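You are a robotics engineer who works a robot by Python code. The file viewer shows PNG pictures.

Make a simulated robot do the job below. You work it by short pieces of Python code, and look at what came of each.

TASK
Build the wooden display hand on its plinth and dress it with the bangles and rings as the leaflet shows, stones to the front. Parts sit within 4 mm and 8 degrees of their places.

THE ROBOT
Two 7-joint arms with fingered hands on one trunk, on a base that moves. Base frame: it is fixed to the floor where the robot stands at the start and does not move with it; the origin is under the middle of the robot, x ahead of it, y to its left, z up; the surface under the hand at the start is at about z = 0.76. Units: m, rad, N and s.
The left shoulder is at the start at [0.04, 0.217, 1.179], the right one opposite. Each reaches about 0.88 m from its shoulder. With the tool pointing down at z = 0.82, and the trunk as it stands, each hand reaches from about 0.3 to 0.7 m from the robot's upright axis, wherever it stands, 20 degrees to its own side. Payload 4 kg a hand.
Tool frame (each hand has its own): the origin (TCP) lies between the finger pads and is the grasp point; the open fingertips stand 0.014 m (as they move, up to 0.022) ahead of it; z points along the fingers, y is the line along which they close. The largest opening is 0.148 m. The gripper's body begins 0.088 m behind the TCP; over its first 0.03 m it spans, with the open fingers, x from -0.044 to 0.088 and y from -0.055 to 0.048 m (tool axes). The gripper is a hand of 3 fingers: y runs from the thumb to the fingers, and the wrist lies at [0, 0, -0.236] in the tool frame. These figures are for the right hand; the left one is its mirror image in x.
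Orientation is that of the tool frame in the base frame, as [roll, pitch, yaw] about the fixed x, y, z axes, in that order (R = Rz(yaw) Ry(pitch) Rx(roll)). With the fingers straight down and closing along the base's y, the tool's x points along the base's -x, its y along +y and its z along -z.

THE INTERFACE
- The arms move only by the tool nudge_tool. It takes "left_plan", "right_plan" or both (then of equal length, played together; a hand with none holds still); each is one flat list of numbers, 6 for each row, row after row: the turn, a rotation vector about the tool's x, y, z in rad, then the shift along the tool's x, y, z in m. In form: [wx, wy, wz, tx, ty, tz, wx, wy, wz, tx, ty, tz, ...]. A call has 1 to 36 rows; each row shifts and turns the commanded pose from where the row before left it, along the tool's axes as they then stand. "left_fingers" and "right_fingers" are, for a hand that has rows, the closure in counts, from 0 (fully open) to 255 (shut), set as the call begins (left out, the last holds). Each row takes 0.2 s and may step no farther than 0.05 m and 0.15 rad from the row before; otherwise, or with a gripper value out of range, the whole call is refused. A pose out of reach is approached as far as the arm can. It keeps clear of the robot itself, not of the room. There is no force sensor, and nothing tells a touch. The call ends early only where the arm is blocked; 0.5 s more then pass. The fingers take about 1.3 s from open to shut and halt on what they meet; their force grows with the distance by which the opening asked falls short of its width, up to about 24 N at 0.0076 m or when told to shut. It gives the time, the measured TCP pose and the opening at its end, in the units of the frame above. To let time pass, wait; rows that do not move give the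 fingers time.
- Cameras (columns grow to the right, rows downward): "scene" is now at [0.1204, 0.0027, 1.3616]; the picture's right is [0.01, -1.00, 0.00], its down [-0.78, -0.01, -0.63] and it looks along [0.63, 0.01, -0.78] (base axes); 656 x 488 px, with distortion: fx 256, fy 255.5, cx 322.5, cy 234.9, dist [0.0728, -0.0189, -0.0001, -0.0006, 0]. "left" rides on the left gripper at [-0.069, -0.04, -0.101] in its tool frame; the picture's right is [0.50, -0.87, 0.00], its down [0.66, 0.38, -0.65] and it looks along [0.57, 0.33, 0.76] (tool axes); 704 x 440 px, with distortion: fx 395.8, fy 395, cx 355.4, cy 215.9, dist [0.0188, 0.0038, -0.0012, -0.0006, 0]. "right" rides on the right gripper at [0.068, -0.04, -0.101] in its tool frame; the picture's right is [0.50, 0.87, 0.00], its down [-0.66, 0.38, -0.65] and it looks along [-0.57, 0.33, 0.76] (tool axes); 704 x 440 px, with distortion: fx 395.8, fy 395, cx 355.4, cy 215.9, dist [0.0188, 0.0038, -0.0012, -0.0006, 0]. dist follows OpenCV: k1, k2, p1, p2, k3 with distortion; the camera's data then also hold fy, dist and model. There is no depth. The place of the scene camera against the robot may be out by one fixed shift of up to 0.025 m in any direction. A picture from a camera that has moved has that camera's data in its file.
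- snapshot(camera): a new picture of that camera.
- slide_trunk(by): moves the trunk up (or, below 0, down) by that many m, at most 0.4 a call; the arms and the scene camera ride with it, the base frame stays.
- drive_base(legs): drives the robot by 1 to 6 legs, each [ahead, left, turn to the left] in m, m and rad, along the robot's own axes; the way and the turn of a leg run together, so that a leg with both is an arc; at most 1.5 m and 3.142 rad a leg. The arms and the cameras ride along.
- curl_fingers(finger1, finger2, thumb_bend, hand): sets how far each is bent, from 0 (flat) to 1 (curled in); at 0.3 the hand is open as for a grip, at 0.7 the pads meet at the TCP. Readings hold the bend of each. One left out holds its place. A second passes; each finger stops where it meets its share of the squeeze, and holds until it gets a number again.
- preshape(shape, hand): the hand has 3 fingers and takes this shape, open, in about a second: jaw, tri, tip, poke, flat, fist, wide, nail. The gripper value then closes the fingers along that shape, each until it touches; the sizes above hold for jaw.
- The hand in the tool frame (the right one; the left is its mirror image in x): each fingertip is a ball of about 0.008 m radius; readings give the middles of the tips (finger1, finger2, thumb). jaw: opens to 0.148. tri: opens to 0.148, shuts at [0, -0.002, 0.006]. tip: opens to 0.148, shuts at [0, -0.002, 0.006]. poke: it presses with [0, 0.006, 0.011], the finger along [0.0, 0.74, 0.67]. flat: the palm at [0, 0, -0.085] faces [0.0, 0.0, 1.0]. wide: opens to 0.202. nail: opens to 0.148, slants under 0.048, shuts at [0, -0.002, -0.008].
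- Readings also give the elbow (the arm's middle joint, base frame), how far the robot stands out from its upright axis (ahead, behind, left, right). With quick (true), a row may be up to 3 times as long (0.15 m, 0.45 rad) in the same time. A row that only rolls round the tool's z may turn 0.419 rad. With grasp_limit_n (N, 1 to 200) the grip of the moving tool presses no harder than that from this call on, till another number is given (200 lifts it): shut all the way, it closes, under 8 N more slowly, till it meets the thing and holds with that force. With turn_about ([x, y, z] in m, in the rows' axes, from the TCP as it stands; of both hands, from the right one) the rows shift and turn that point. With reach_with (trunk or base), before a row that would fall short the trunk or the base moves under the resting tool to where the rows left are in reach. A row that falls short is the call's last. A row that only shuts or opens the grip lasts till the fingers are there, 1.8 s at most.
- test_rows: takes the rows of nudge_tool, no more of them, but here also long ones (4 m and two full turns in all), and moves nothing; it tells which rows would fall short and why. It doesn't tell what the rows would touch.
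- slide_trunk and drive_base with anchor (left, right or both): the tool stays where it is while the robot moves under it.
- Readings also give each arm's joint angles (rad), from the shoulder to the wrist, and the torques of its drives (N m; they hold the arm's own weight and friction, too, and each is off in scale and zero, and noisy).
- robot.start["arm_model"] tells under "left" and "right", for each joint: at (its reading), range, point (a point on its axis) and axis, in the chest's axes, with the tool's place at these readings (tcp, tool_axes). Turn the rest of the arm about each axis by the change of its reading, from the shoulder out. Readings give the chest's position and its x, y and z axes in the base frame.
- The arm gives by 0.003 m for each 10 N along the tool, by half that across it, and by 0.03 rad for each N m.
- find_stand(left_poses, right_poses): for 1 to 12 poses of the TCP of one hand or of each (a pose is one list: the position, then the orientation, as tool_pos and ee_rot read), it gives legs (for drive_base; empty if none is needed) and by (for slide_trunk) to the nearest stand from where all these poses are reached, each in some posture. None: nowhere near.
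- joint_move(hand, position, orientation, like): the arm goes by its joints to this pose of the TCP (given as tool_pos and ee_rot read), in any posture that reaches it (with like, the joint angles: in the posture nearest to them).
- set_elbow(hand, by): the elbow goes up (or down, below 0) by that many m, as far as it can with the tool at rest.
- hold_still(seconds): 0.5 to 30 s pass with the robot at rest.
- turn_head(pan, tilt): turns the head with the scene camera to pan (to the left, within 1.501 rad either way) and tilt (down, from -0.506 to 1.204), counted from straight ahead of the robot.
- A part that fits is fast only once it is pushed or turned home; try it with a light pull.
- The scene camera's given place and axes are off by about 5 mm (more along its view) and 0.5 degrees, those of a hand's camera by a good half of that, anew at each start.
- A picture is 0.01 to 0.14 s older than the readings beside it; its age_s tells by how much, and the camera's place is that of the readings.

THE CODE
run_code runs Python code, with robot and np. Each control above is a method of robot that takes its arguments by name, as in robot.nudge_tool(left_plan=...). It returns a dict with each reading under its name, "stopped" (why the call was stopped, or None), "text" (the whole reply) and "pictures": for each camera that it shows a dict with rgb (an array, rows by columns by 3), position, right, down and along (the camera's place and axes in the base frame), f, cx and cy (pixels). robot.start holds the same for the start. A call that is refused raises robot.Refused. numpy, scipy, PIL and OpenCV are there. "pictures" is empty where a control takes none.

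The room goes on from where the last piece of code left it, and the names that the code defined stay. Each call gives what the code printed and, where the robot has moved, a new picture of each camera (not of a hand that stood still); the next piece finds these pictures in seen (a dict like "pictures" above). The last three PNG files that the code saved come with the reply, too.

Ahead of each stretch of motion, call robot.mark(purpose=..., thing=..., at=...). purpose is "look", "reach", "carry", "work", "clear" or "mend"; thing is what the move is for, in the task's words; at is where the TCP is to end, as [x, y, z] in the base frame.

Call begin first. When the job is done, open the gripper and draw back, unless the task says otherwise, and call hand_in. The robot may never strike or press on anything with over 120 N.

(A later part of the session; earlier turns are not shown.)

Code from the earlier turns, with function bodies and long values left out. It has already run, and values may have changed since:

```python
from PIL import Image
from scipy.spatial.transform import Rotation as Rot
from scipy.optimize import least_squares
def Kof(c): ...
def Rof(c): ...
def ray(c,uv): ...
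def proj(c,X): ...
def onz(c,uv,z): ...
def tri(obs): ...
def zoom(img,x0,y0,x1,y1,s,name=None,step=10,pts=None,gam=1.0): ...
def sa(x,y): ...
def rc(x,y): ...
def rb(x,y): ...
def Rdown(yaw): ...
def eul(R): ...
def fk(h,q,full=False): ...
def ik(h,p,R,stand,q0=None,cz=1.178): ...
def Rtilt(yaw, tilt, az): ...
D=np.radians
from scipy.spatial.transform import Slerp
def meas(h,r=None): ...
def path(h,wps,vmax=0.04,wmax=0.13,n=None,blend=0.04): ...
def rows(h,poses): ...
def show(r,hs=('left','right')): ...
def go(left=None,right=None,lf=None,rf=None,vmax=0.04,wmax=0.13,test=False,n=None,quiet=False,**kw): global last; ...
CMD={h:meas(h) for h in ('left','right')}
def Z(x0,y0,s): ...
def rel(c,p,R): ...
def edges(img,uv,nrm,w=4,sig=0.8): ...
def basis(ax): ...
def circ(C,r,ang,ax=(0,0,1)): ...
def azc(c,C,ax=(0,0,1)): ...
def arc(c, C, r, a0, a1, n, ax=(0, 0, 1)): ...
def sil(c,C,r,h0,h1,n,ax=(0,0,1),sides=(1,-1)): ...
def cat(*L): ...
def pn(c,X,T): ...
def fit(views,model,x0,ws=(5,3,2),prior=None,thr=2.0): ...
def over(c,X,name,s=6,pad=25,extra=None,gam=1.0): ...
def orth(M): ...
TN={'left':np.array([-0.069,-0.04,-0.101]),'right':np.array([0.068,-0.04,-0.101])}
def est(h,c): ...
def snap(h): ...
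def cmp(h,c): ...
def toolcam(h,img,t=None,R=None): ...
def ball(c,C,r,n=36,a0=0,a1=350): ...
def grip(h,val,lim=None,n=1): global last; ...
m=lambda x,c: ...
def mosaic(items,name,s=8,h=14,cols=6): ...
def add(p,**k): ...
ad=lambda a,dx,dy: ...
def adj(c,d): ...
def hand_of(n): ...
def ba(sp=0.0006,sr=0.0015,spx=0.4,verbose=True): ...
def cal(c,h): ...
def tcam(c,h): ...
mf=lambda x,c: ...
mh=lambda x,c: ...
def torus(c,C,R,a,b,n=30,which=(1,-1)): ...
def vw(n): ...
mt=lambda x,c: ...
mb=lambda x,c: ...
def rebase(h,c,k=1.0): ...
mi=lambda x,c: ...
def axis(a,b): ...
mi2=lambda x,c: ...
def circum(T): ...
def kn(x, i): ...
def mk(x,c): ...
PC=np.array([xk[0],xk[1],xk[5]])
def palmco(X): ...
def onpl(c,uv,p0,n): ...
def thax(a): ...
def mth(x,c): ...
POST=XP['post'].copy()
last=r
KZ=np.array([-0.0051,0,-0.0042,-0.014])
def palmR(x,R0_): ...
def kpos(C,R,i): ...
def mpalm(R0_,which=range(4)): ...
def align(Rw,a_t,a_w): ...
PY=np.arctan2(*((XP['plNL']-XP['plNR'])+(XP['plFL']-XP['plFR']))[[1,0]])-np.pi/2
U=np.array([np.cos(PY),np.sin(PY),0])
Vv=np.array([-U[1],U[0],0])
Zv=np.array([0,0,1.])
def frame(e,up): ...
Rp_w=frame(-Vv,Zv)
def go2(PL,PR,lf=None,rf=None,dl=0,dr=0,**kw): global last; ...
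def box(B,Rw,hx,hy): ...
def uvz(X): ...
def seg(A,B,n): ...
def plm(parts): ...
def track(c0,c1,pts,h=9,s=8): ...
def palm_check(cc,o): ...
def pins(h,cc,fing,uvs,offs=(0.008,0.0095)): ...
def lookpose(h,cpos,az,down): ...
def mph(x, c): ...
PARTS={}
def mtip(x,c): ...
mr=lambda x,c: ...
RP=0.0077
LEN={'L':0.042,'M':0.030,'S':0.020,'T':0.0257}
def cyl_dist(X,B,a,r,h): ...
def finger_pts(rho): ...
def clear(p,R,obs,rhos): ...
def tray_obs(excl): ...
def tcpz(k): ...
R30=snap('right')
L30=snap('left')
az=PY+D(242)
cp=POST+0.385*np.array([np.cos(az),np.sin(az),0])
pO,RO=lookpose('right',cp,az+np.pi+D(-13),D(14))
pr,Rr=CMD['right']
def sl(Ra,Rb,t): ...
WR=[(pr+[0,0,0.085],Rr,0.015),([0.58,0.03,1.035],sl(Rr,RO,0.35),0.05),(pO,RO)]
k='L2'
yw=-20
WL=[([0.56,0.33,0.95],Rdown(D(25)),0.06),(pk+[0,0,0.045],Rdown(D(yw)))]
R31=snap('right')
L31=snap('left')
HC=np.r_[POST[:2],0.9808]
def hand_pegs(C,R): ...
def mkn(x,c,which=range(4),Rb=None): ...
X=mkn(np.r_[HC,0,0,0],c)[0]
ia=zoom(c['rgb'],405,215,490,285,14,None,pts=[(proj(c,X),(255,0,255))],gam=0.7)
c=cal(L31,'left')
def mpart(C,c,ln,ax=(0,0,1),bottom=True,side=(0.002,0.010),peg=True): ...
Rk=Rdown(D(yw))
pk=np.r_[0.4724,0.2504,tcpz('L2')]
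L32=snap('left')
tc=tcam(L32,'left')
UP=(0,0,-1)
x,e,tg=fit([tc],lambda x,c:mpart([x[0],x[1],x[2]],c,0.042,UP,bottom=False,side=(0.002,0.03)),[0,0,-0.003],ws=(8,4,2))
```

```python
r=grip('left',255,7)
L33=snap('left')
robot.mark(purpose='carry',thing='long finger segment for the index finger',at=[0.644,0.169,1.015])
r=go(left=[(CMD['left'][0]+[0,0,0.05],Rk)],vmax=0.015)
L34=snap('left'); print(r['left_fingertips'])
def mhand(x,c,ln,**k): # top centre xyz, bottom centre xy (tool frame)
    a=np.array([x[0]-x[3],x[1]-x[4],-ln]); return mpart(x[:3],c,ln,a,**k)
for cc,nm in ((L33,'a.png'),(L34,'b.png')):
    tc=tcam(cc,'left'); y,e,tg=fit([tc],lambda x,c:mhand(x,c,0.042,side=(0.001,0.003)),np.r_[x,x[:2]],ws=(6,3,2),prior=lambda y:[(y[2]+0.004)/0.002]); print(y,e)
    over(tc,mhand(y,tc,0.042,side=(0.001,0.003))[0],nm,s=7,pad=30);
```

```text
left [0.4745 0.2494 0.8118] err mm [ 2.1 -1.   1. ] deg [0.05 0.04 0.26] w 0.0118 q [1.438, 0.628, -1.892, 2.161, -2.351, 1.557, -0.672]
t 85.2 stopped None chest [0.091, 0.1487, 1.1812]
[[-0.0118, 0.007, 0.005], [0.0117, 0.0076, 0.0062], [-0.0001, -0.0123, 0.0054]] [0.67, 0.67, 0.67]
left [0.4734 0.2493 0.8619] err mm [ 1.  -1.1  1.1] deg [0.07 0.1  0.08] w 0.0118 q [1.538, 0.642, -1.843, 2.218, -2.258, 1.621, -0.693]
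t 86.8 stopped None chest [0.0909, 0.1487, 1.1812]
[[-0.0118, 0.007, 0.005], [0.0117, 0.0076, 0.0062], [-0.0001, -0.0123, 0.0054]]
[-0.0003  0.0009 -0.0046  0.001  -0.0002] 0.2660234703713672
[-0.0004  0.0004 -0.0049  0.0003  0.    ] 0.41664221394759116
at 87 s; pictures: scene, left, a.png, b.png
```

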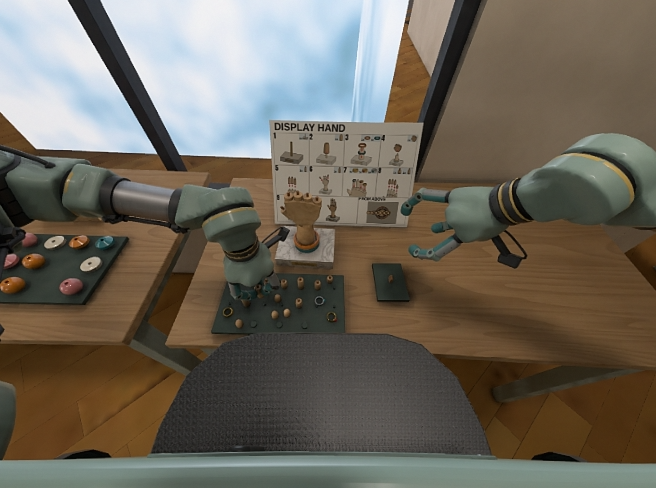

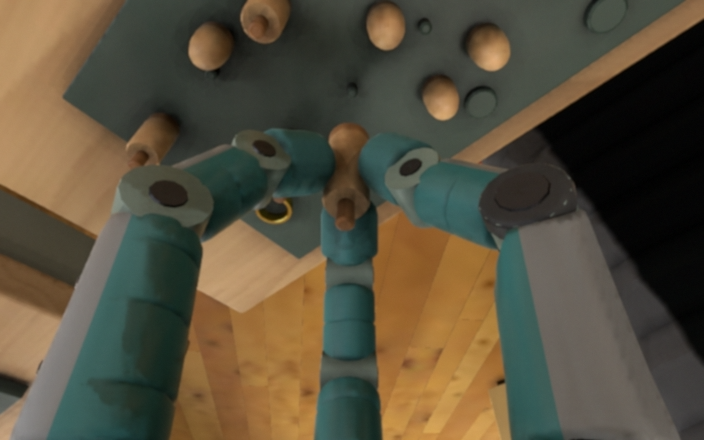

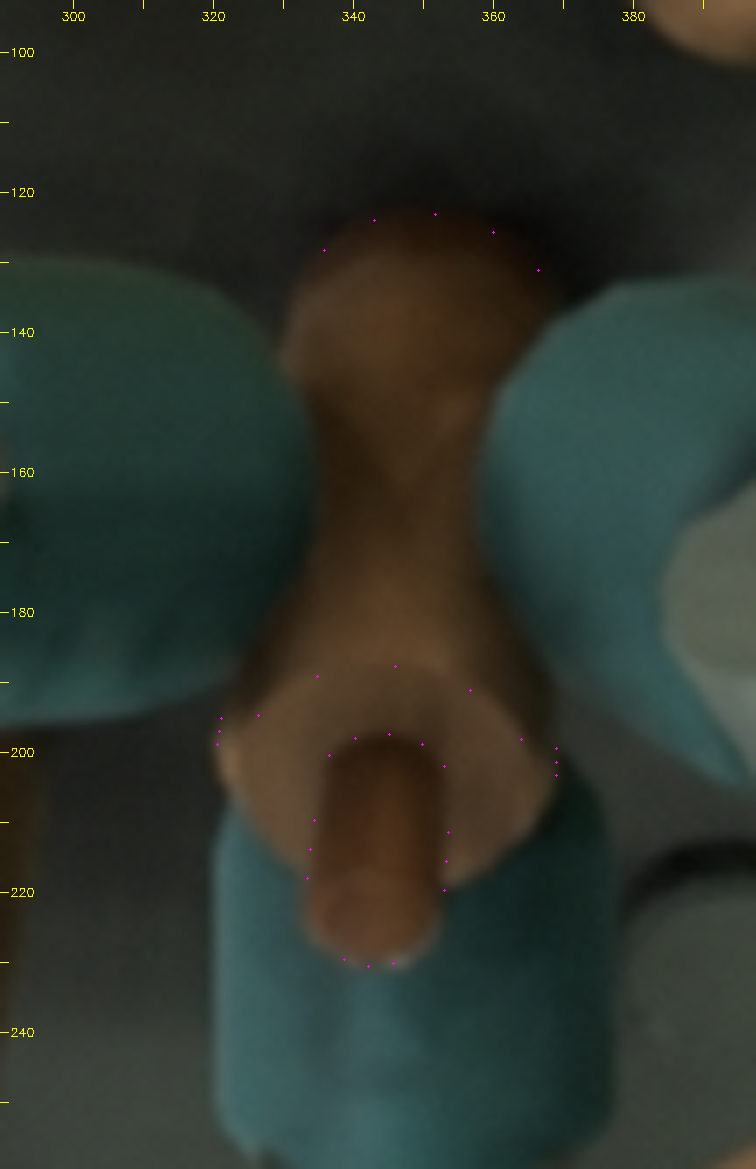

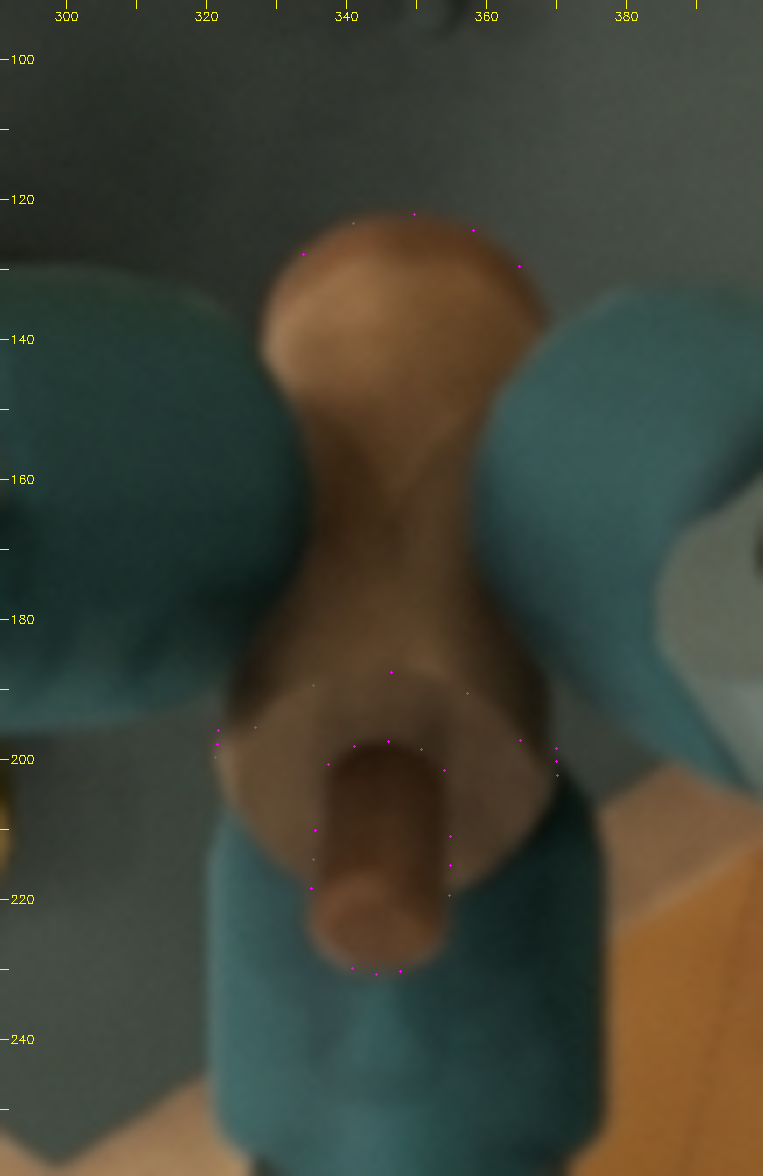

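```python
FN=['index','middle','ring','little','thumb']
HC=np.r_[POST[:2]-0.0005*U[:2]-0.001*Vv[:2],0.9812]; HR=Rp_w.copy()
THB=np.array([-0.0505,0,-0.0505]); THA=D(35)
BUILT={f:[] for f in FN}   # list of dict(kind,B,a): bottom centre and axis, in world
def seat0(f):
    i=FN.index(f)
    if i<4: return kpos(HC,HR,i),HR[:,2].copy()
    return HC+HR@THB,HR@np.array([-np.sin(THA),0,np.cos(THA)])
def seat(f):
    if BUILT[f]:
        b=BUILT[f][-1]; return b['B']+b['a']*LEN[b['kind']],b['a']
    return seat0(f)
RINGS={}
def hand_obs(excl=None):
    o=[('forearm',np.r_[POST[:2],0.794],Zv,0.027,0.091)]
    for x in (-0.031,-0.011,0.011,0.031): o.append(('palm',HC+HR@[x,0,-0.095],HR[:,2],0.0125,0.078 if x<0.02 else 0.068))
    for f in FN:
        K,a=seat0(f); 
        if f!=excl: o.append((f+' kn',K-a*0.015,a,0.0106,0.015))
        if f==excl: continue
        for b in BUILT[f]:
            if b['kind']=='T': o+=[(f,b['B'],b['a'],RP,0.018),(f,b['B'],b['a'],0.005,LEN['T'])]
            else: o.append((f,b['B'],b['a'],RP,LEN[b['kind']]))
        if not BUILT[f] or BUILT[f][-1]['kind']!='T':
            K,a=seat(f); o.append((f+' peg',K,a,0.003,0.010))
        if f in RINGS: o.append((f+' ring',*seat0(f),0.011,0.008))
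    return o
def path_clear(poses,rho,bot=0.0,excl=None,tray_excl='-'):
    ob=hand_obs(excl)+(tray_obs(tray_excl) if tray_excl!='-' else [])
    pO_,RO_=CMD['right']; FO=finger_pts(0.044)@RO_.T+pO_
    best=[(1,''),(1,''),(1,''),(1,'')]
    for (pa,Ra),(pb,Rb) in zip(poses[:-1],poses[1:]):
        for t in (0.25,0.5,0.75,1):
            p=pa+(pb-pa)*t; R=Rb if t>0.5 else Ra
            best[0]=min(best[0],clear(p,R,ob,(rho,)))
            cam=np.array([p+R@TN['left'],p+R@(TN['left']*[0.6,0.6,1.2])])
            best[1]=min(best[1],min((cyl_dist(cam,*o[1:]).min()-0.03,o[0]) for o in ob))
            if bot:
                X=np.array([p+R@[0,0,z] for z in (0,bot-0.008)]); best[2]=min(best[2],min((cyl_dist(X,*o[1:]).min()-0.009,o[0]) for o in ob))
            body=np.array([p+R@[0,0,z] for z in (-0.05,-0.1,-0.15,-0.2,-0.25)])
            best[3]=min(best[3],(min(np.linalg.norm(FO[:,None]-body[None],axis=2).min()-0.075,np.linalg.norm(FO[:,None]-cam[None],axis=2).min()-0.04),'observer'))
    return [(round(b[0]*1e3),b[1]) for b in best]
def Rphi(phi,a=None):   # left hand with its camera at the given bearing round the display hand
    R=Rdown(PY+D(phi)+D(30))
    return R if a is None else align(R,[0,0,-1],a)
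def top_built(): return max((o[1]+o[2]*o[4])[2] for o in hand_obs())
def carry_wps(pt,Rt,a,bot):
    p0,R0_=CMD['left']; zc=max(top_built()+0.015+bot,pt[2]+0.02); pre=pt+a*0.022
    v1=p0+(pre-p0)*0.25; v1[2]=zc-0.03
    return [(v1,sl(R0_,Rt,0.55),0.07),(np.r_[pre[:2]+(p0-pre)[:2]*0.2,zc],Rt,0.03),(pre,Rt,0.012),(pt,Rt)]
IH=y.copy(); ln=0.042
K,a=seat('index'); Rt=Rphi(330); bt=np.array([IH[3],IH[4],IH[2]+ln])
Rt=align(Rt,IH[:3]-bt,a); pt=K+a*0.017-Rt@bt
W=carry_wps(pt,Rt,a,bt[2]); print(path_clear([CMD['left']]+path('left',W),0.0135,bt[2],'index')); go(left=W,test=True)
r=go(left=W,vmax=0.035)
L35=snap('left');R35=snap('right');cmp('left',L35)
ia=zoom(R35['rgb'],405,225,500,335,10,None,gam=0.7); Image.fromarray(ia[::-1,::-1]).save('a.png')
zoom(L35['rgb'],270,20,430,240,5,'b.png',gam=0.8);
```

```text
[(24, 'middle peg'), (72, 'middle kn'), (12, 'middle peg'), (189, 'observer')]
11 every row is in reach
left fingertips at the last pose, as now bent (base frame): [[0.656, 0.173, 1.027], [0.632, 0.177, 1.025], [0.64, 0.155, 1.025]]
left [0.6422 0.1677 1.0333] err mm [-0.4 -0.1  3.1] deg [-0.08 -0.23  0.08] w 0.0118 q [1.854, 0.332, -1.749, 1.435, -1.901, 1.84, -1.15]
t 89.7 stopped None chest [0.0916, 0.1483, 1.1812]
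left cam-tool [0.6408 0.1693 1.0326] vs cmd mm [-1.8  1.5  2.5] deg [-0.04 -0.17 -0.05]
at 90 s; pictures: scene, left, a.png, b.png
```

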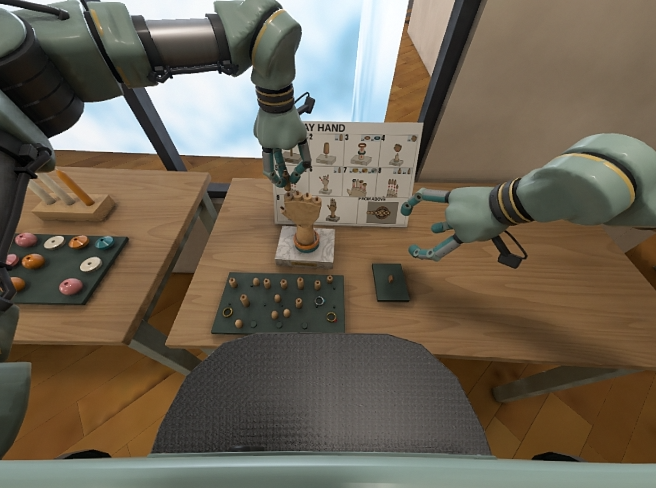

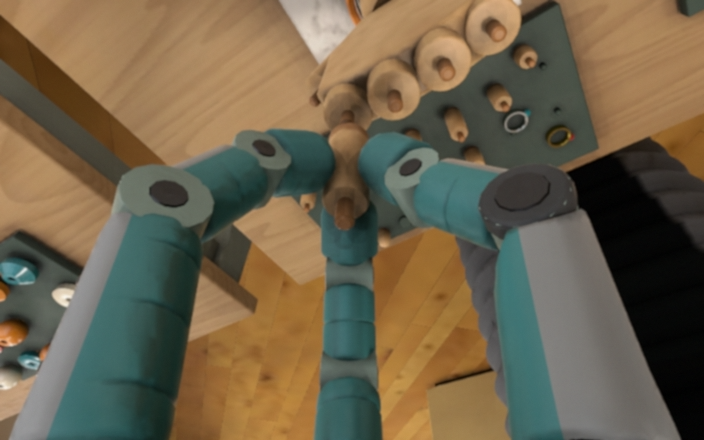

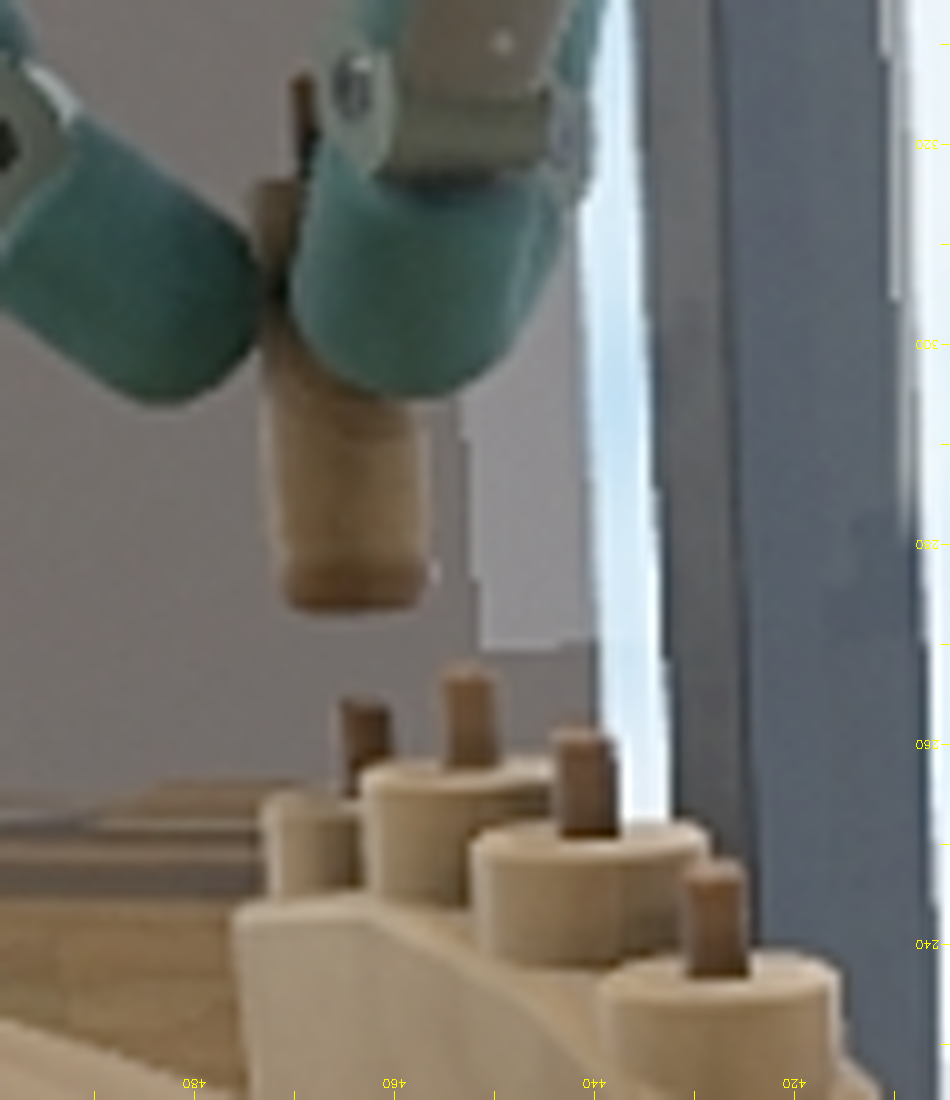

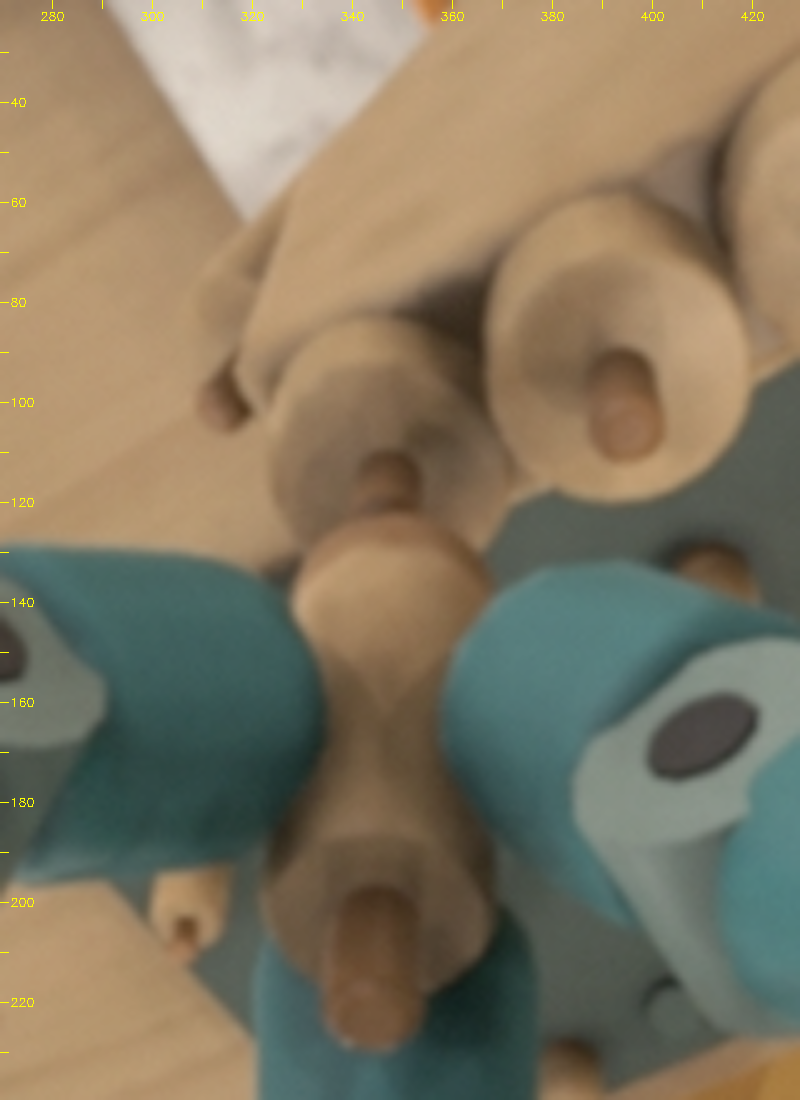

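```python
def finger_pts(rho):
    xs=[0.008,0.015,0.027,0.045,0.082]
    dp=np.array([np.interp(rho,xs,[0.029,0.034,0.042,0.0545,0.080]),np.interp(rho,xs,[-0.008,-0.009,-0.011,-0.013,-0.016])])
    mp=np.array([np.interp(rho,xs,[0.045,0.049,0.0565,0.064,0.066]),np.interp(rho,xs,[-0.038,-0.0395,-0.0425,-0.0465,-0.048])])
    s0=np.array([rho+0.004,0.007])
    P2=np.vstack([np.linspace(s0,dp,8),np.linspace(dp,mp,6)[1:]])
    return np.vstack([np.c_[P2[:,0]*np.cos(a),P2[:,0]*np.sin(a),P2[:,1]] for a in D([30,150,270])])
def hit_cyl(O,X,B,a,r,h):
    d=X-O; o=O-B; dp=d-(d@a)[:,None]*a; op=o-(o@a)*a
    A=(dp*dp).sum(1);Bq=dp@op;Cq=op@op-r*r; disc=Bq*Bq-A*Cq; s=np.sqrt(np.maximum(disc,0))
    t0=(-Bq-s)/A;t1=(-Bq+s)/A; da=d@a; da=np.where(np.abs(da)<1e-9,1e-9,da); u0=(-(o@a))/da;u1=(h-(o@a))/da
    lo=np.maximum(np.maximum(t0,np.minimum(u0,u1)),0);hi=np.minimum(np.minimum(t1,np.maximum(u0,u1)),1)
    return (disc>0)&(hi>lo)
def hit_balls(O,X,Cs,r):
    d=X-O;L=np.linalg.norm(d,axis=1);d=d/L[:,None]; w=Cs-O; t=np.clip(d@w.T,0,L[:,None])
    return (((w*w).sum(1)[None]-2*t*(d@w.T)+t*t)<r*r).any(1)
def peg_feats(c,K,a,rim):
    L=[arc(c,K,0.003,-60,60,5,a),sil(c,K,0.003,0.0025,0.0075,4,a),arc(c,K+a*0.0099,0.0021,150,210,3,a)]
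    return cat(*L)
def ref_feats(c,fs=FN[:4]):
    """edge points of the built hand with an owner tag"""
    out=[]
    for f in fs:
        K0,a0_=seat0(f); K,a=seat(f); b=BUILT[f]
        if not b or b[-1]['kind']!='T': out.append((f+' peg',)+peg_feats(c,K,a,0))
        else: out.append((f,)+tip_feats(c,b[-1]['B'],a,side=False))
        if b:
            ln=LEN[b[-1]['kind']]
            if b[-1]['kind']!='T': out.append((f,)+sil(c,K,0.0078,-0.003,-ln+0.008,5,a))
    return out
def tip_feats(c,B,a,side=True):
    return cat(ball(c,B+a*(LEN['T']-0.006),0.006,9,30,150),sil(c,B,0.0078,0.004,0.010,3,a))
def held_feats(c,B,a,kind):
    ln=LEN[kind]
    if kind=='T': return cat(tip_feats(c,B,a),arc(c,B+a*BOT[1],BOT[0],-50,50,7,a))
    T=B+a*ln
    return cat(peg_feats(c,T,a,0),sil(c,B,0.0078,0.006,ln-0.002,9,a),arc(c,B+a*BOT[1],BOT[0],-60,60,9,a))
BOT=[0.0073,0.0003]
def visible(c,X,owner,obs,fing,held):
    O=c['position']; v=np.ones(len(X),bool)
    for o in obs:
        if o[0]==owner: continue
        own=o[0].split()[0]==owner.split()[0]
        g=-0.0006 if own else 0.0008
        v&=~hit_cyl(O,X,o[1]-o[2]*g,o[2],o[3]+g,o[4]+2*g)
    if fing is not None: v&=~hit_balls(O,X,fing,0.0112)
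    if held is not None: v&=~hit_cyl(O,X,*held)
    return v
def edge_targets(c,X,T,w,thr=1.5):
    uv,n=pn(c,X,T); off,g=edges(c['rgb'],uv,n,w)
    ok=(g>thr)&(uv[:,0]>3)&(uv[:,1]>3)&(uv[:,0]<700)&(uv[:,1]<436)
    return uv+off[:,None]*n,n,ok
def shifted(c,d): o=dict(c); o['position']=c['position']+d; return o
DL=np.zeros(3);DR=np.zeros(3)
def hover_fit(cl,cr,f,kind,ih,rho=0.0135,ws=(4,2.5,1.5),draw=True,fs=None,own=False):
    """ih: (bottom centre, axis) in the tool frame. returns the held part's bottom and axis in the hand model's frame"""
    global DL,DR
    p,R=est('left',cl); cams=[cal(cl,'left'),cal(cr,'right')]; obs=hand_obs(); fs=fs or FN[:4]
    e1,e2,_=basis(ih[1])
    def un(x):
        a=ih[1]+x[9]*e1+x[10]*e2; return x[0:3],x[3:6],p+x[0:3]+R@x[6:9],R@(a/np.linalg.norm(a))
    x=np.r_[0,0,0,DR,ih[0],0,0]; ln=LEN[kind]
    for w in ws:
        dl,dr,B,a=un(x); fing=finger_pts(rho)@R.T+p+dl; TG=[]
        for c0,d in zip(cams,(dl,dr)):
            c=shifted(c0,d); RF=ref_feats(c,fs)
            vis=np.concatenate([visible(c,X,o,obs,fing,(B-a*0.0005,a,0.0084,ln)) for o,X,T in RF])
            X=np.vstack([q[1] for q in RF]);T=np.vstack([q[2] for q in RF])
            t,n,ok=edge_targets(c,X,T,w); ok&=vis
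            Xh,Th=held_feats(c,B,a,kind); th,nh,okh=edge_targets(c,Xh,Th,w); okh&=visible(c,Xh,'held',[o for o in obs if not o[0].startswith(f)],fing,None)
            TG.append((X[ok],t[ok],n[ok],th[okh],nh[okh],okh))
        def res(x,split=False):
            dl,dr,B,a=un(x);o=[]
            for c0,d,(X,t,n,th,nh,okh) in zip(cams,(dl,dr),TG):
                c=shifted(c0,d); o.append(((proj(c,X)-t)*n).sum(1) if len(X) else np.zeros(0)); o.append(((proj(c,held_feats(c,B,a,kind)[0][okh])-th)*nh).sum(1) if okh.any() else np.zeros(0))
            if split: return o
            gz=x[6:9]+(ih[1]+x[9]*e1+x[10]*e2)*(ih[0][2]-0.0055)
            o+=[dl/0.004,(dr-DR)/0.002,[(x[8]-ih[0][2])/0.003],gz[:2]/0.003,x[9:11]/0.15]
            return np.concatenate(o)
        s=least_squares(res,x,loss='cauchy',f_scale=0.6,x_scale=1e-3); x=s.x
    dl,dr,B,a=un(x); K,ak=seat(f); d=B-K; eu=U; ev=np.cross(ak,eu)
    rel=np.array([d@eu,d@ev,d@ak]); tl=np.degrees([a@eu,a@ev])
    print(f,'bottom-seat u,v,axial mm',np.round(rel*1e3,2),'tilt',np.round(tl,1),'| dl',np.round(dl*1e3,1),'dr',np.round(dr*1e3,1),'in hand',np.round(x[6:9]*1e3,1),'res',[(len(o),round(float(np.median(np.abs(o))),2) if len(o) else 0) for o in res(x,True)])
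    if draw:
        ims=[]
        for c0,dd,tg_,sc,hw in zip(cams,(dl,dr),TG,(5,11),((95,105),(36,48))):
            c=shifted(c0,dd); ctr=proj(c,K+ak*(0.025 if sc==5 else 0.02))
            pts=[(proj(c,tg_[0]),(255,0,255))] if len(tg_[0]) else []
            pts+=[(proj(c,held_feats(c,B,a,kind)[0][tg_[5]]),(0,255,0))] if tg_[5].any() else []
            im=zoom(c['rgb'],ctr[0]-hw[0]*0.7,ctr[1]-hw[1],ctr[0]+hw[0]*0.9,ctr[1]+hw[1],sc,None,pts=pts,gam=0.7,step=1000)[::-1,::-1]; ims.append(im)
        H=max(i.shape[0] for i in ims); Image.fromarray(np.hstack([np.pad(i,((0,H-i.shape[0]),(0,4),(0,0))) for i in ims])).save('h.png')
    DL,DR=dl,dr
    return dict(B=B,a=a,rel=rel,ih=(x[6:9].copy(),R.T@a),dl=dl,dr=dr,p=p,R=R)
ih=(bt,(IH[:3]-bt)/np.linalg.norm(IH[:3]-bt))
H=hover_fit(L35,R35,'index','L',ih)
```

```text
index bottom-seat u,v,axial mm [-1.08 -0.65 18.92] tilt [ 0.  -0.4] | dl [ 0.2 -1.9 -1. ] dr [-2.1 -0.1 -0.1] in hand [-0.1 -0.  36.6] res [(54, 0.18), (25, 0.36), (51, 0.54), (24, 0.21)]
at 90 s; pictures: h.png
```

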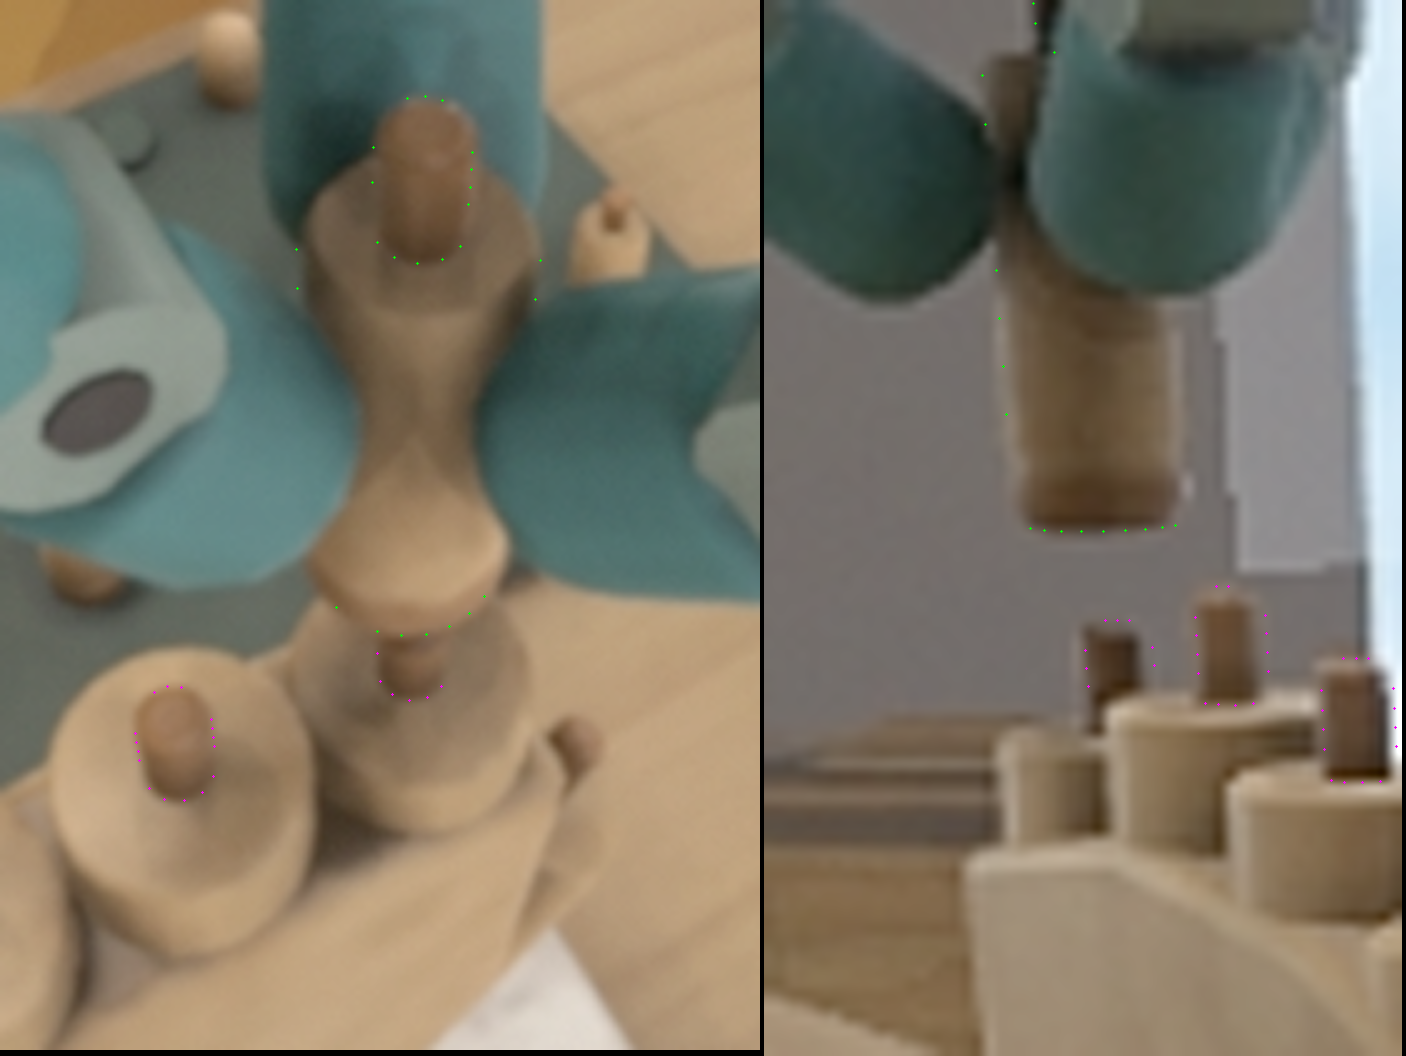

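```python
def pegm(c,K,a,r,hp=0.0099):
    return cat(arc(c,K,r,-60,60,5,a),sil(c,K,r,0.0025,0.007,4,a),arc(c,K+a*hp,r-0.001,150,210,3,a))
def gfit(views,model,x0,ws,prior,masks=None):
    x=np.array(x0,float)
    for w in ws:
        tg=[]
        for j,c in enumerate(views):
            X,T=model(x,j,c); t,n,ok=edge_targets(c,X,T,w)
            if masks: ok&=masks(x,j,c,X)
            tg.append((t,n,ok))
        def f(y,split=False):
            o=[(((proj(c,model(y,j,c)[0])-t)*n).sum(1))[ok] for j,(c,(t,n,ok)) in enumerate(zip(views,tg))]
            return o if split else np.concatenate(o+[prior(y)])
        x=least_squares(f,x,loss='soft_l1',f_scale=0.5,x_scale=1e-3).x
    return x,[round(float(np.median(np.abs(o))),2) for o in f(x,True)],tg
vs=[cal(R30,'right'),cal(L35,'left'),cal(R35,'right')]
def gm(x,j,c):
    R=Rot.from_rotvec(x[:3]).as_matrix()@Rp_w; C=HC+x[7+4*j:10+4*j]; kz=np.array([x[3],0,x[4],x[5]])
    return cat(*[pegm(c,C+R@np.array([(i-1.5)*0.022,0,kz[i]]),R[:,2],x[10+4*j],x[6]) for i in range(4)])
def gmask(x,j,c,X):
    m=np.ones(len(X),bool)
    if j==1: m[5:16]=False
    return m
x0=np.r_[0,0,0,KZ[0],KZ[2],KZ[3],0.0099,0,0,0,0.003,-H['dl'],0.003,-H['dr'],0.003]
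xg,e,tg=gfit(vs,gm,x0,(8,4,2,1.5),lambda y:np.r_[y[:3]/0.03,y[7:10]/0.003,y[11:14]/0.003,y[15:18]/0.003],gmask)
print(np.degrees(xg[:3]),xg[3:7]*1e3,xg[7:].reshape(3,4)*1e3,e)
for j,nm in enumerate('abc'): over(vs[j],gm(xg,j,vs[j])[0],nm+'.png',s=(4,6,14)[j],pad=10,gam=0.7)
```

```text
[ 0.146  -1.6632  1.0609] [ -5.4869  -3.0332 -10.69     9.7674] [[ 0.6561 -3.0826  1.8688  2.7978]
 [-0.0495  1.941   0.5897  3.0318]
 [-0.5959 -7.0794 -0.4872  0.0237]] [0.19, 0.2, 0.48]
at 90 s; pictures: a.png, b.png, c.png
```

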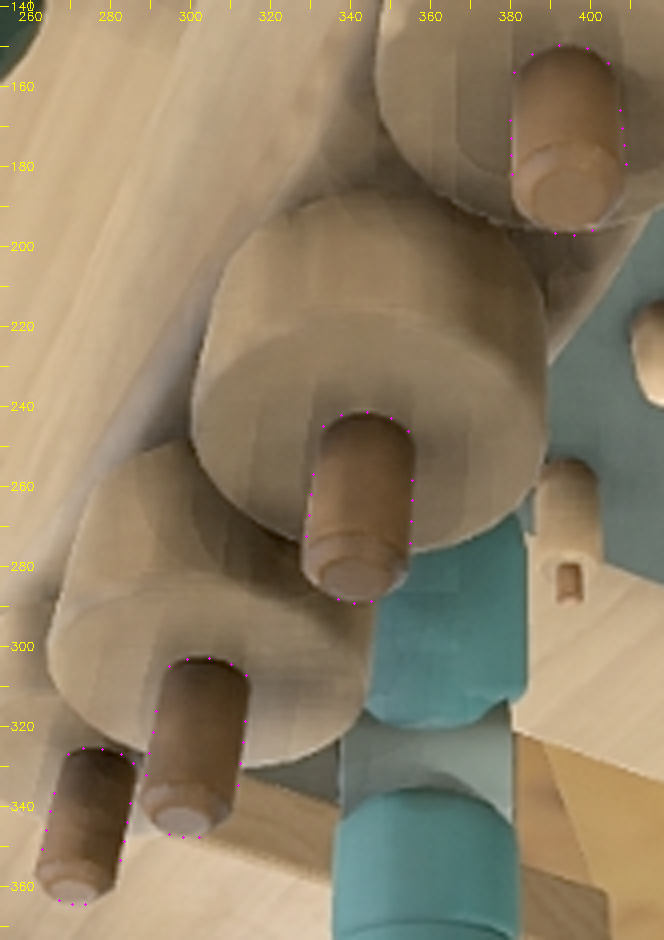

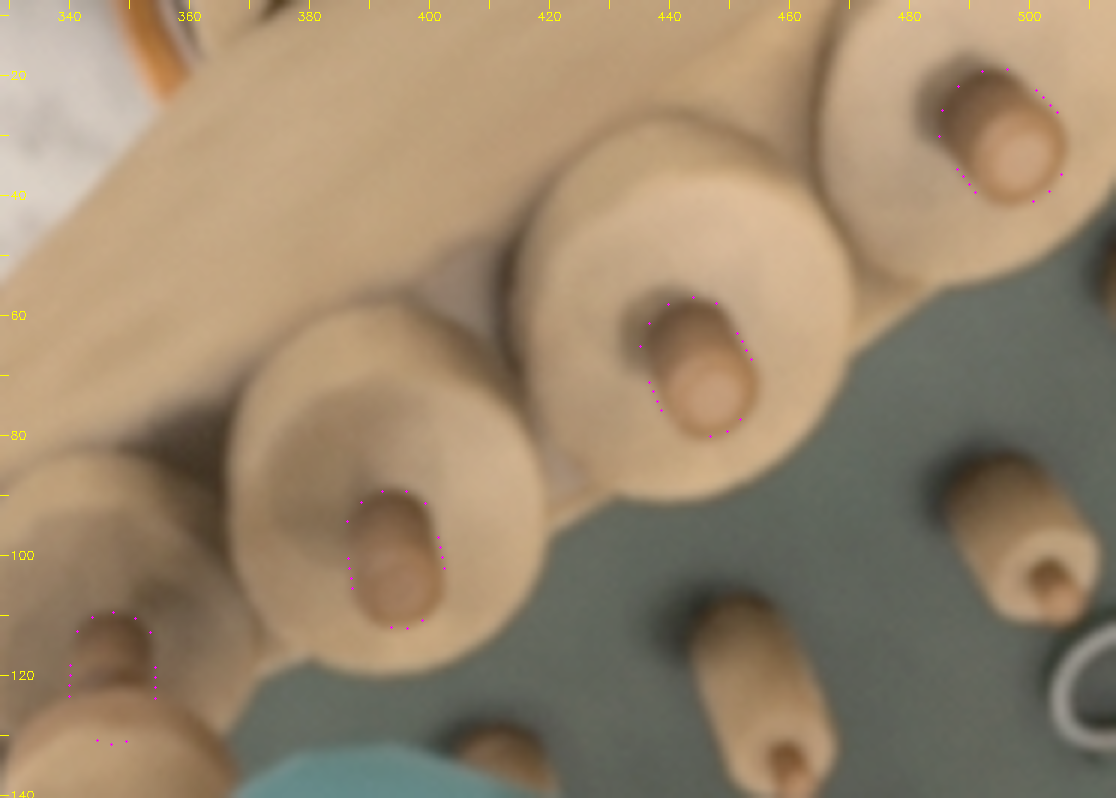

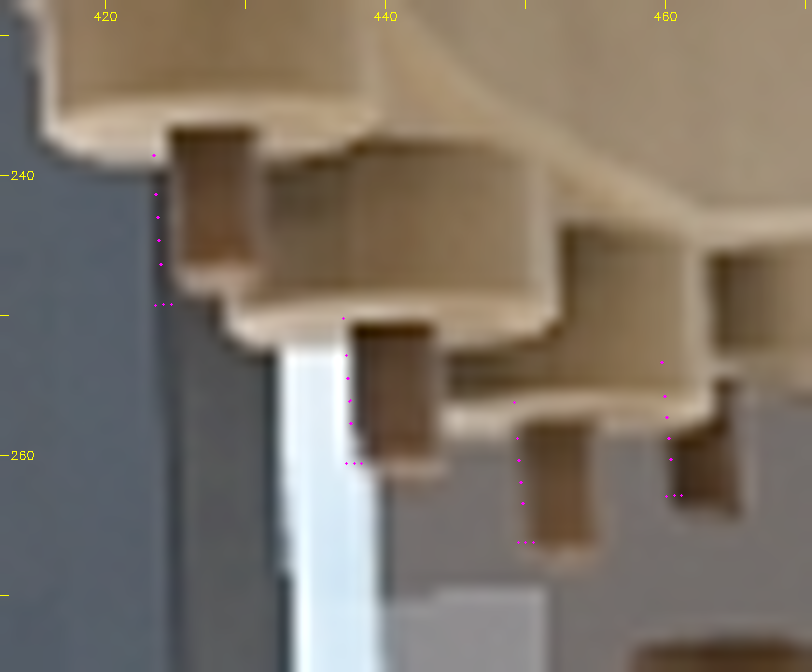

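```python
def gfit(views,model,x0,ws,prior,masks=None,wmax=None):
    x=np.array(x0,float)
    for w in ws:
        tg=[]
        for j,c in enumerate(views):
            X,T=model(x,j,c); t,n,ok=edge_targets(c,X,T,min(w,wmax[j]) if wmax else w)
            if masks: ok&=masks(x,j,c,X)
            tg.append((t,n,ok))
        def f(y,split=False):
            o=[(((proj(c,model(y,j,c)[0])-t)*n).sum(1))[ok] for j,(c,(t,n,ok)) in enumerate(zip(views,tg))]
            return o if split else np.concatenate(o+[prior(y)])
        x=least_squares(f,x,loss='soft_l1',f_scale=0.5,x_scale=1e-3).x
    return x,[round(float(np.median(np.abs(o))),2) for o in f(x,True)],tg
x0[15:18]=-H['dr']+np.array([-0.0005,0.0004,0])
xg,e,tg=gfit(vs,gm,x0,(8,4,2,1.5),lambda y:np.r_[y[:3]/0.03,y[7:10]/0.003,y[11:14]/0.003,y[15:18]/0.003],gmask,wmax=(8,3,1.7))
print(np.degrees(xg[:3]),xg[3:7]*1e3,xg[7:].reshape(3,4)*1e3,e)
over(vs[2],gm(xg,2,vs[2])[0],'a.png',s=14,pad=10,gam=0.7)
# the held part against the dark tray, free radii
tc=tcam(L34,'left')
def mfree(x,c):
    a=np.array([x[0]-x[3],x[1]-x[4],-0.042]);a/=np.linalg.norm(a);T=x[:3];B=T-a*0.042
    return cat(pegm(c,T,a,x[5]),arc(c,T,x[6],-50,50,7,a),arc(c,T,x[7],95,125,4,a),arc(c,T,x[7],-125,-95,4,a),arc(c,B+a*0.0005,x[8],-45,45,9,a),sil(c,B,x[9],0.004,0.006,2,a))
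yy,e,tg=fit([tc],mfree,np.r_[IH,0.0029,0.0068,0.0075,0.0073,0.0078],ws=(2.5,1.5),prior=lambda y:[(y[2]+0.0045)/0.0001]);print(yy*1e3,e)
over(tc,mfree(yy,tc)[0],'b.png',s=9,pad=12,gam=0.7)
print(np.round(R35['rgb'][[278,284,290],452:476].mean(2)));print(np.round(R35['rgb'][[259,261],456:470].mean(2)))
```

```text
[-0.313  -0.3243  0.2819] [ -4.9973  -4.0205 -13.7163   9.9525] [[ 0.0538 -0.3673  0.218   2.9269]
 [-0.1431  1.8628  1.1786  3.0492]
 [ 1.4434 -0.0957 -0.2107  2.3215]] [0.14, 0.22, 0.35]
[-0.0741  0.5776 -4.5002  0.179  -0.0542  2.8691  7.1217  6.7436  7.3046  7.8179] 0.23395947267861777
[[114.  75.  78.  77. 101.  72.  57.  50.  46.  44.  41.  36.  33.  31.  33.  38.  42.  48.  56.  77.  87.  78.  79.  78.]
 [113.  76.  80.  78.  81.  91.  75.  67.  61.  57.  53.  49.  46.  42.  42.  45.  49.  52.  57.  68.  90.  85.  78.  79.]
 [112.  75.  77.  78.  77.  97.  78.  65.  57.  53.  46.  42.  40.  40.  40.  42.  44.  49.  55.  60.  77.  96.  78.  78.]]
[[82. 81. 79. 82. 57. 27. 20. 25. 34. 59. 81. 78. 78. 77.]
 [79. 79. 78. 81. 63. 26. 24. 29. 35. 53. 88. 78. 79. 78.]]
at 90 s; pictures: a.png, b.png
```

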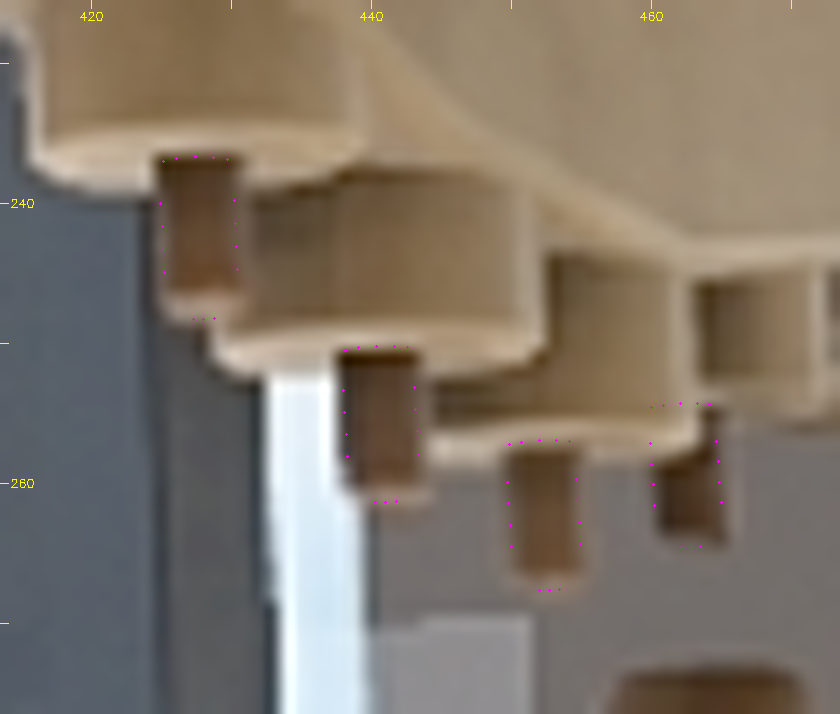

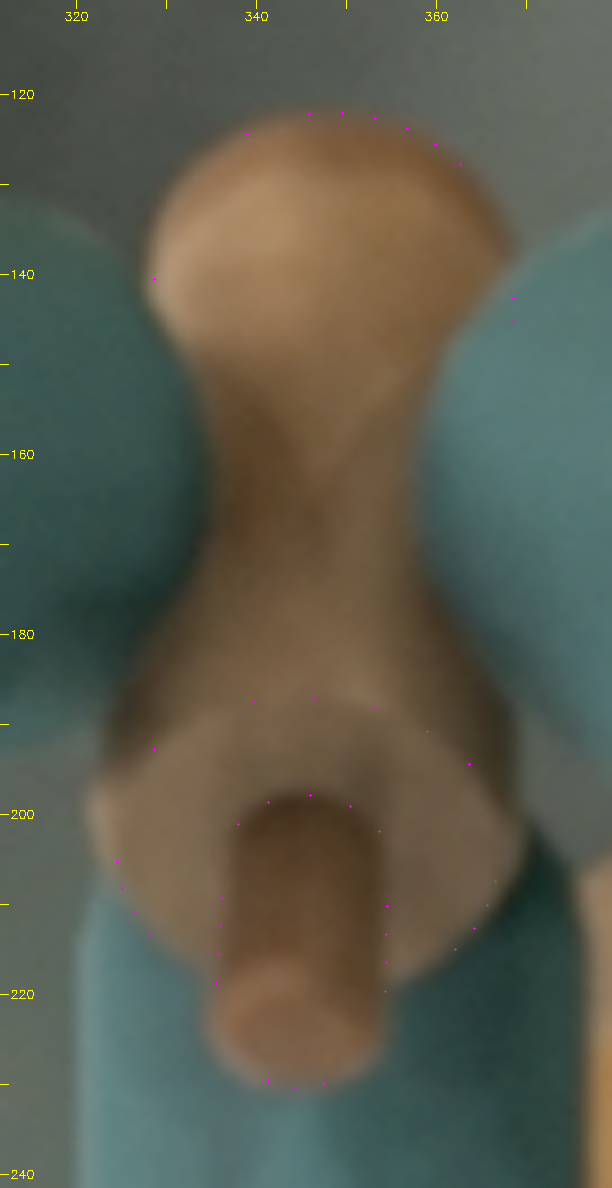

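```python
HR=Rot.from_rotvec(xg[:3]).as_matrix()@Rp_w; KZ=np.array([-0.005,0,-0.004,-0.0139]); PITCH=0.022
HC=HC+np.array([0.0002,0.0007,0.0006]); DR=-(xg[15:18]-np.array([0.0002,0.0007,0.0006]))
def roff(c): return -0.00055 if c.get('cam')=='right' else 0.00005
def body_sil(c,B,a,ln,h0,h1,n,sides=(1,-1)):
    L=[]
    for h in np.linspace(h0,h1,n):
        r=np.interp(h,[0,0.004,ln],[0.0073,0.0079,0.00725])+roff(c); L.append(sil(c,B,r,h,h,1,a,sides))
    return cat(*L)
def peg_feats(c,K,a,rim=0):
    r=0.00295+roff(c)
    return cat(arc(c,K,0.00295,-50,50,5,a),sil(c,K,r,0.0025,0.007,4,a),arc(c,K+a*0.00995,0.002,150,210,3,a))
def ref_feats(c,fs=FN[:4]):
    out=[]
    for f in fs:
        K,a=seat(f); b=BUILT[f]
        if not b or b[-1]['kind']!='T': out.append((f+' peg',)+peg_feats(c,K,a,0))
        else: out.append((f,)+tip_feats(c,b[-1]['B'],a))
        if b and b[-1]['kind']!='T':
            ln=LEN[b[-1]['kind']]; out.append((f,)+body_sil(c,b[-1]['B'],a,ln,max(0.006,ln-0.02),ln-0.002,4))
    return out
def held_feats(c,B,a,kind):
    ln=LEN[kind]; bot=arc(c,B+a*0.0004,0.0073,-48,48,9,a)
    if kind=='T': return cat(tip_feats(c,B,a),bot)
    T=B+a*ln
    L=[peg_feats(c,T,a,0),body_sil(c,B,a,ln,0.004,ln-0.002,10),bot]
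    if c.get('cam')!='right': L+=[arc(c,T,0.0071,-45,45,5,a),arc(c,B+a*0.004,0.0079,58,72,2,a),arc(c,B+a*0.004,0.0079,-72,-58,2,a)]
    return cat(*L)
import inspect
_et=edge_targets
def edge_targets(c,X,T,w,thr=1.5):
    if c.get('cam')=='right' and c.get('obs',True): w=min(w,OBSW)
    return _et(c,X,T,w,thr)
OBSW=2.2
_hb=hit_balls
def visible(c,X,owner,obs,fing,held):
    O=c['position']; v=np.ones(len(X),bool)
    for o in obs:
        if o[0]==owner: continue
        own=o[0].split()[0]==owner.split()[0]
        g=-0.0006 if own else 0.0008
        v&=~hit_cyl(O,X,o[1]-o[2]*g,o[2],o[3]+g,o[4]+2*g)
    if fing is not None: v&=~hit_balls(O,X,fing,0.0108)
    if held is not None: v&=~hit_cyl(O,X,*held)
    return v
H=hover_fit(L35,R35,'index','L',ih)
```

```text
index bottom-seat u,v,axial mm [-1.05 -0.61 18.89] tilt [ 0.  -0.2] | dl [ 0.3 -1.2 -0.2] dr [-1.2  0.9  0.5] in hand [-0.   0.  36.9] res [(52, 0.16), (35, 0.45), (49, 0.27), (33, 0.26)]
at 90 s; pictures: h.png
```

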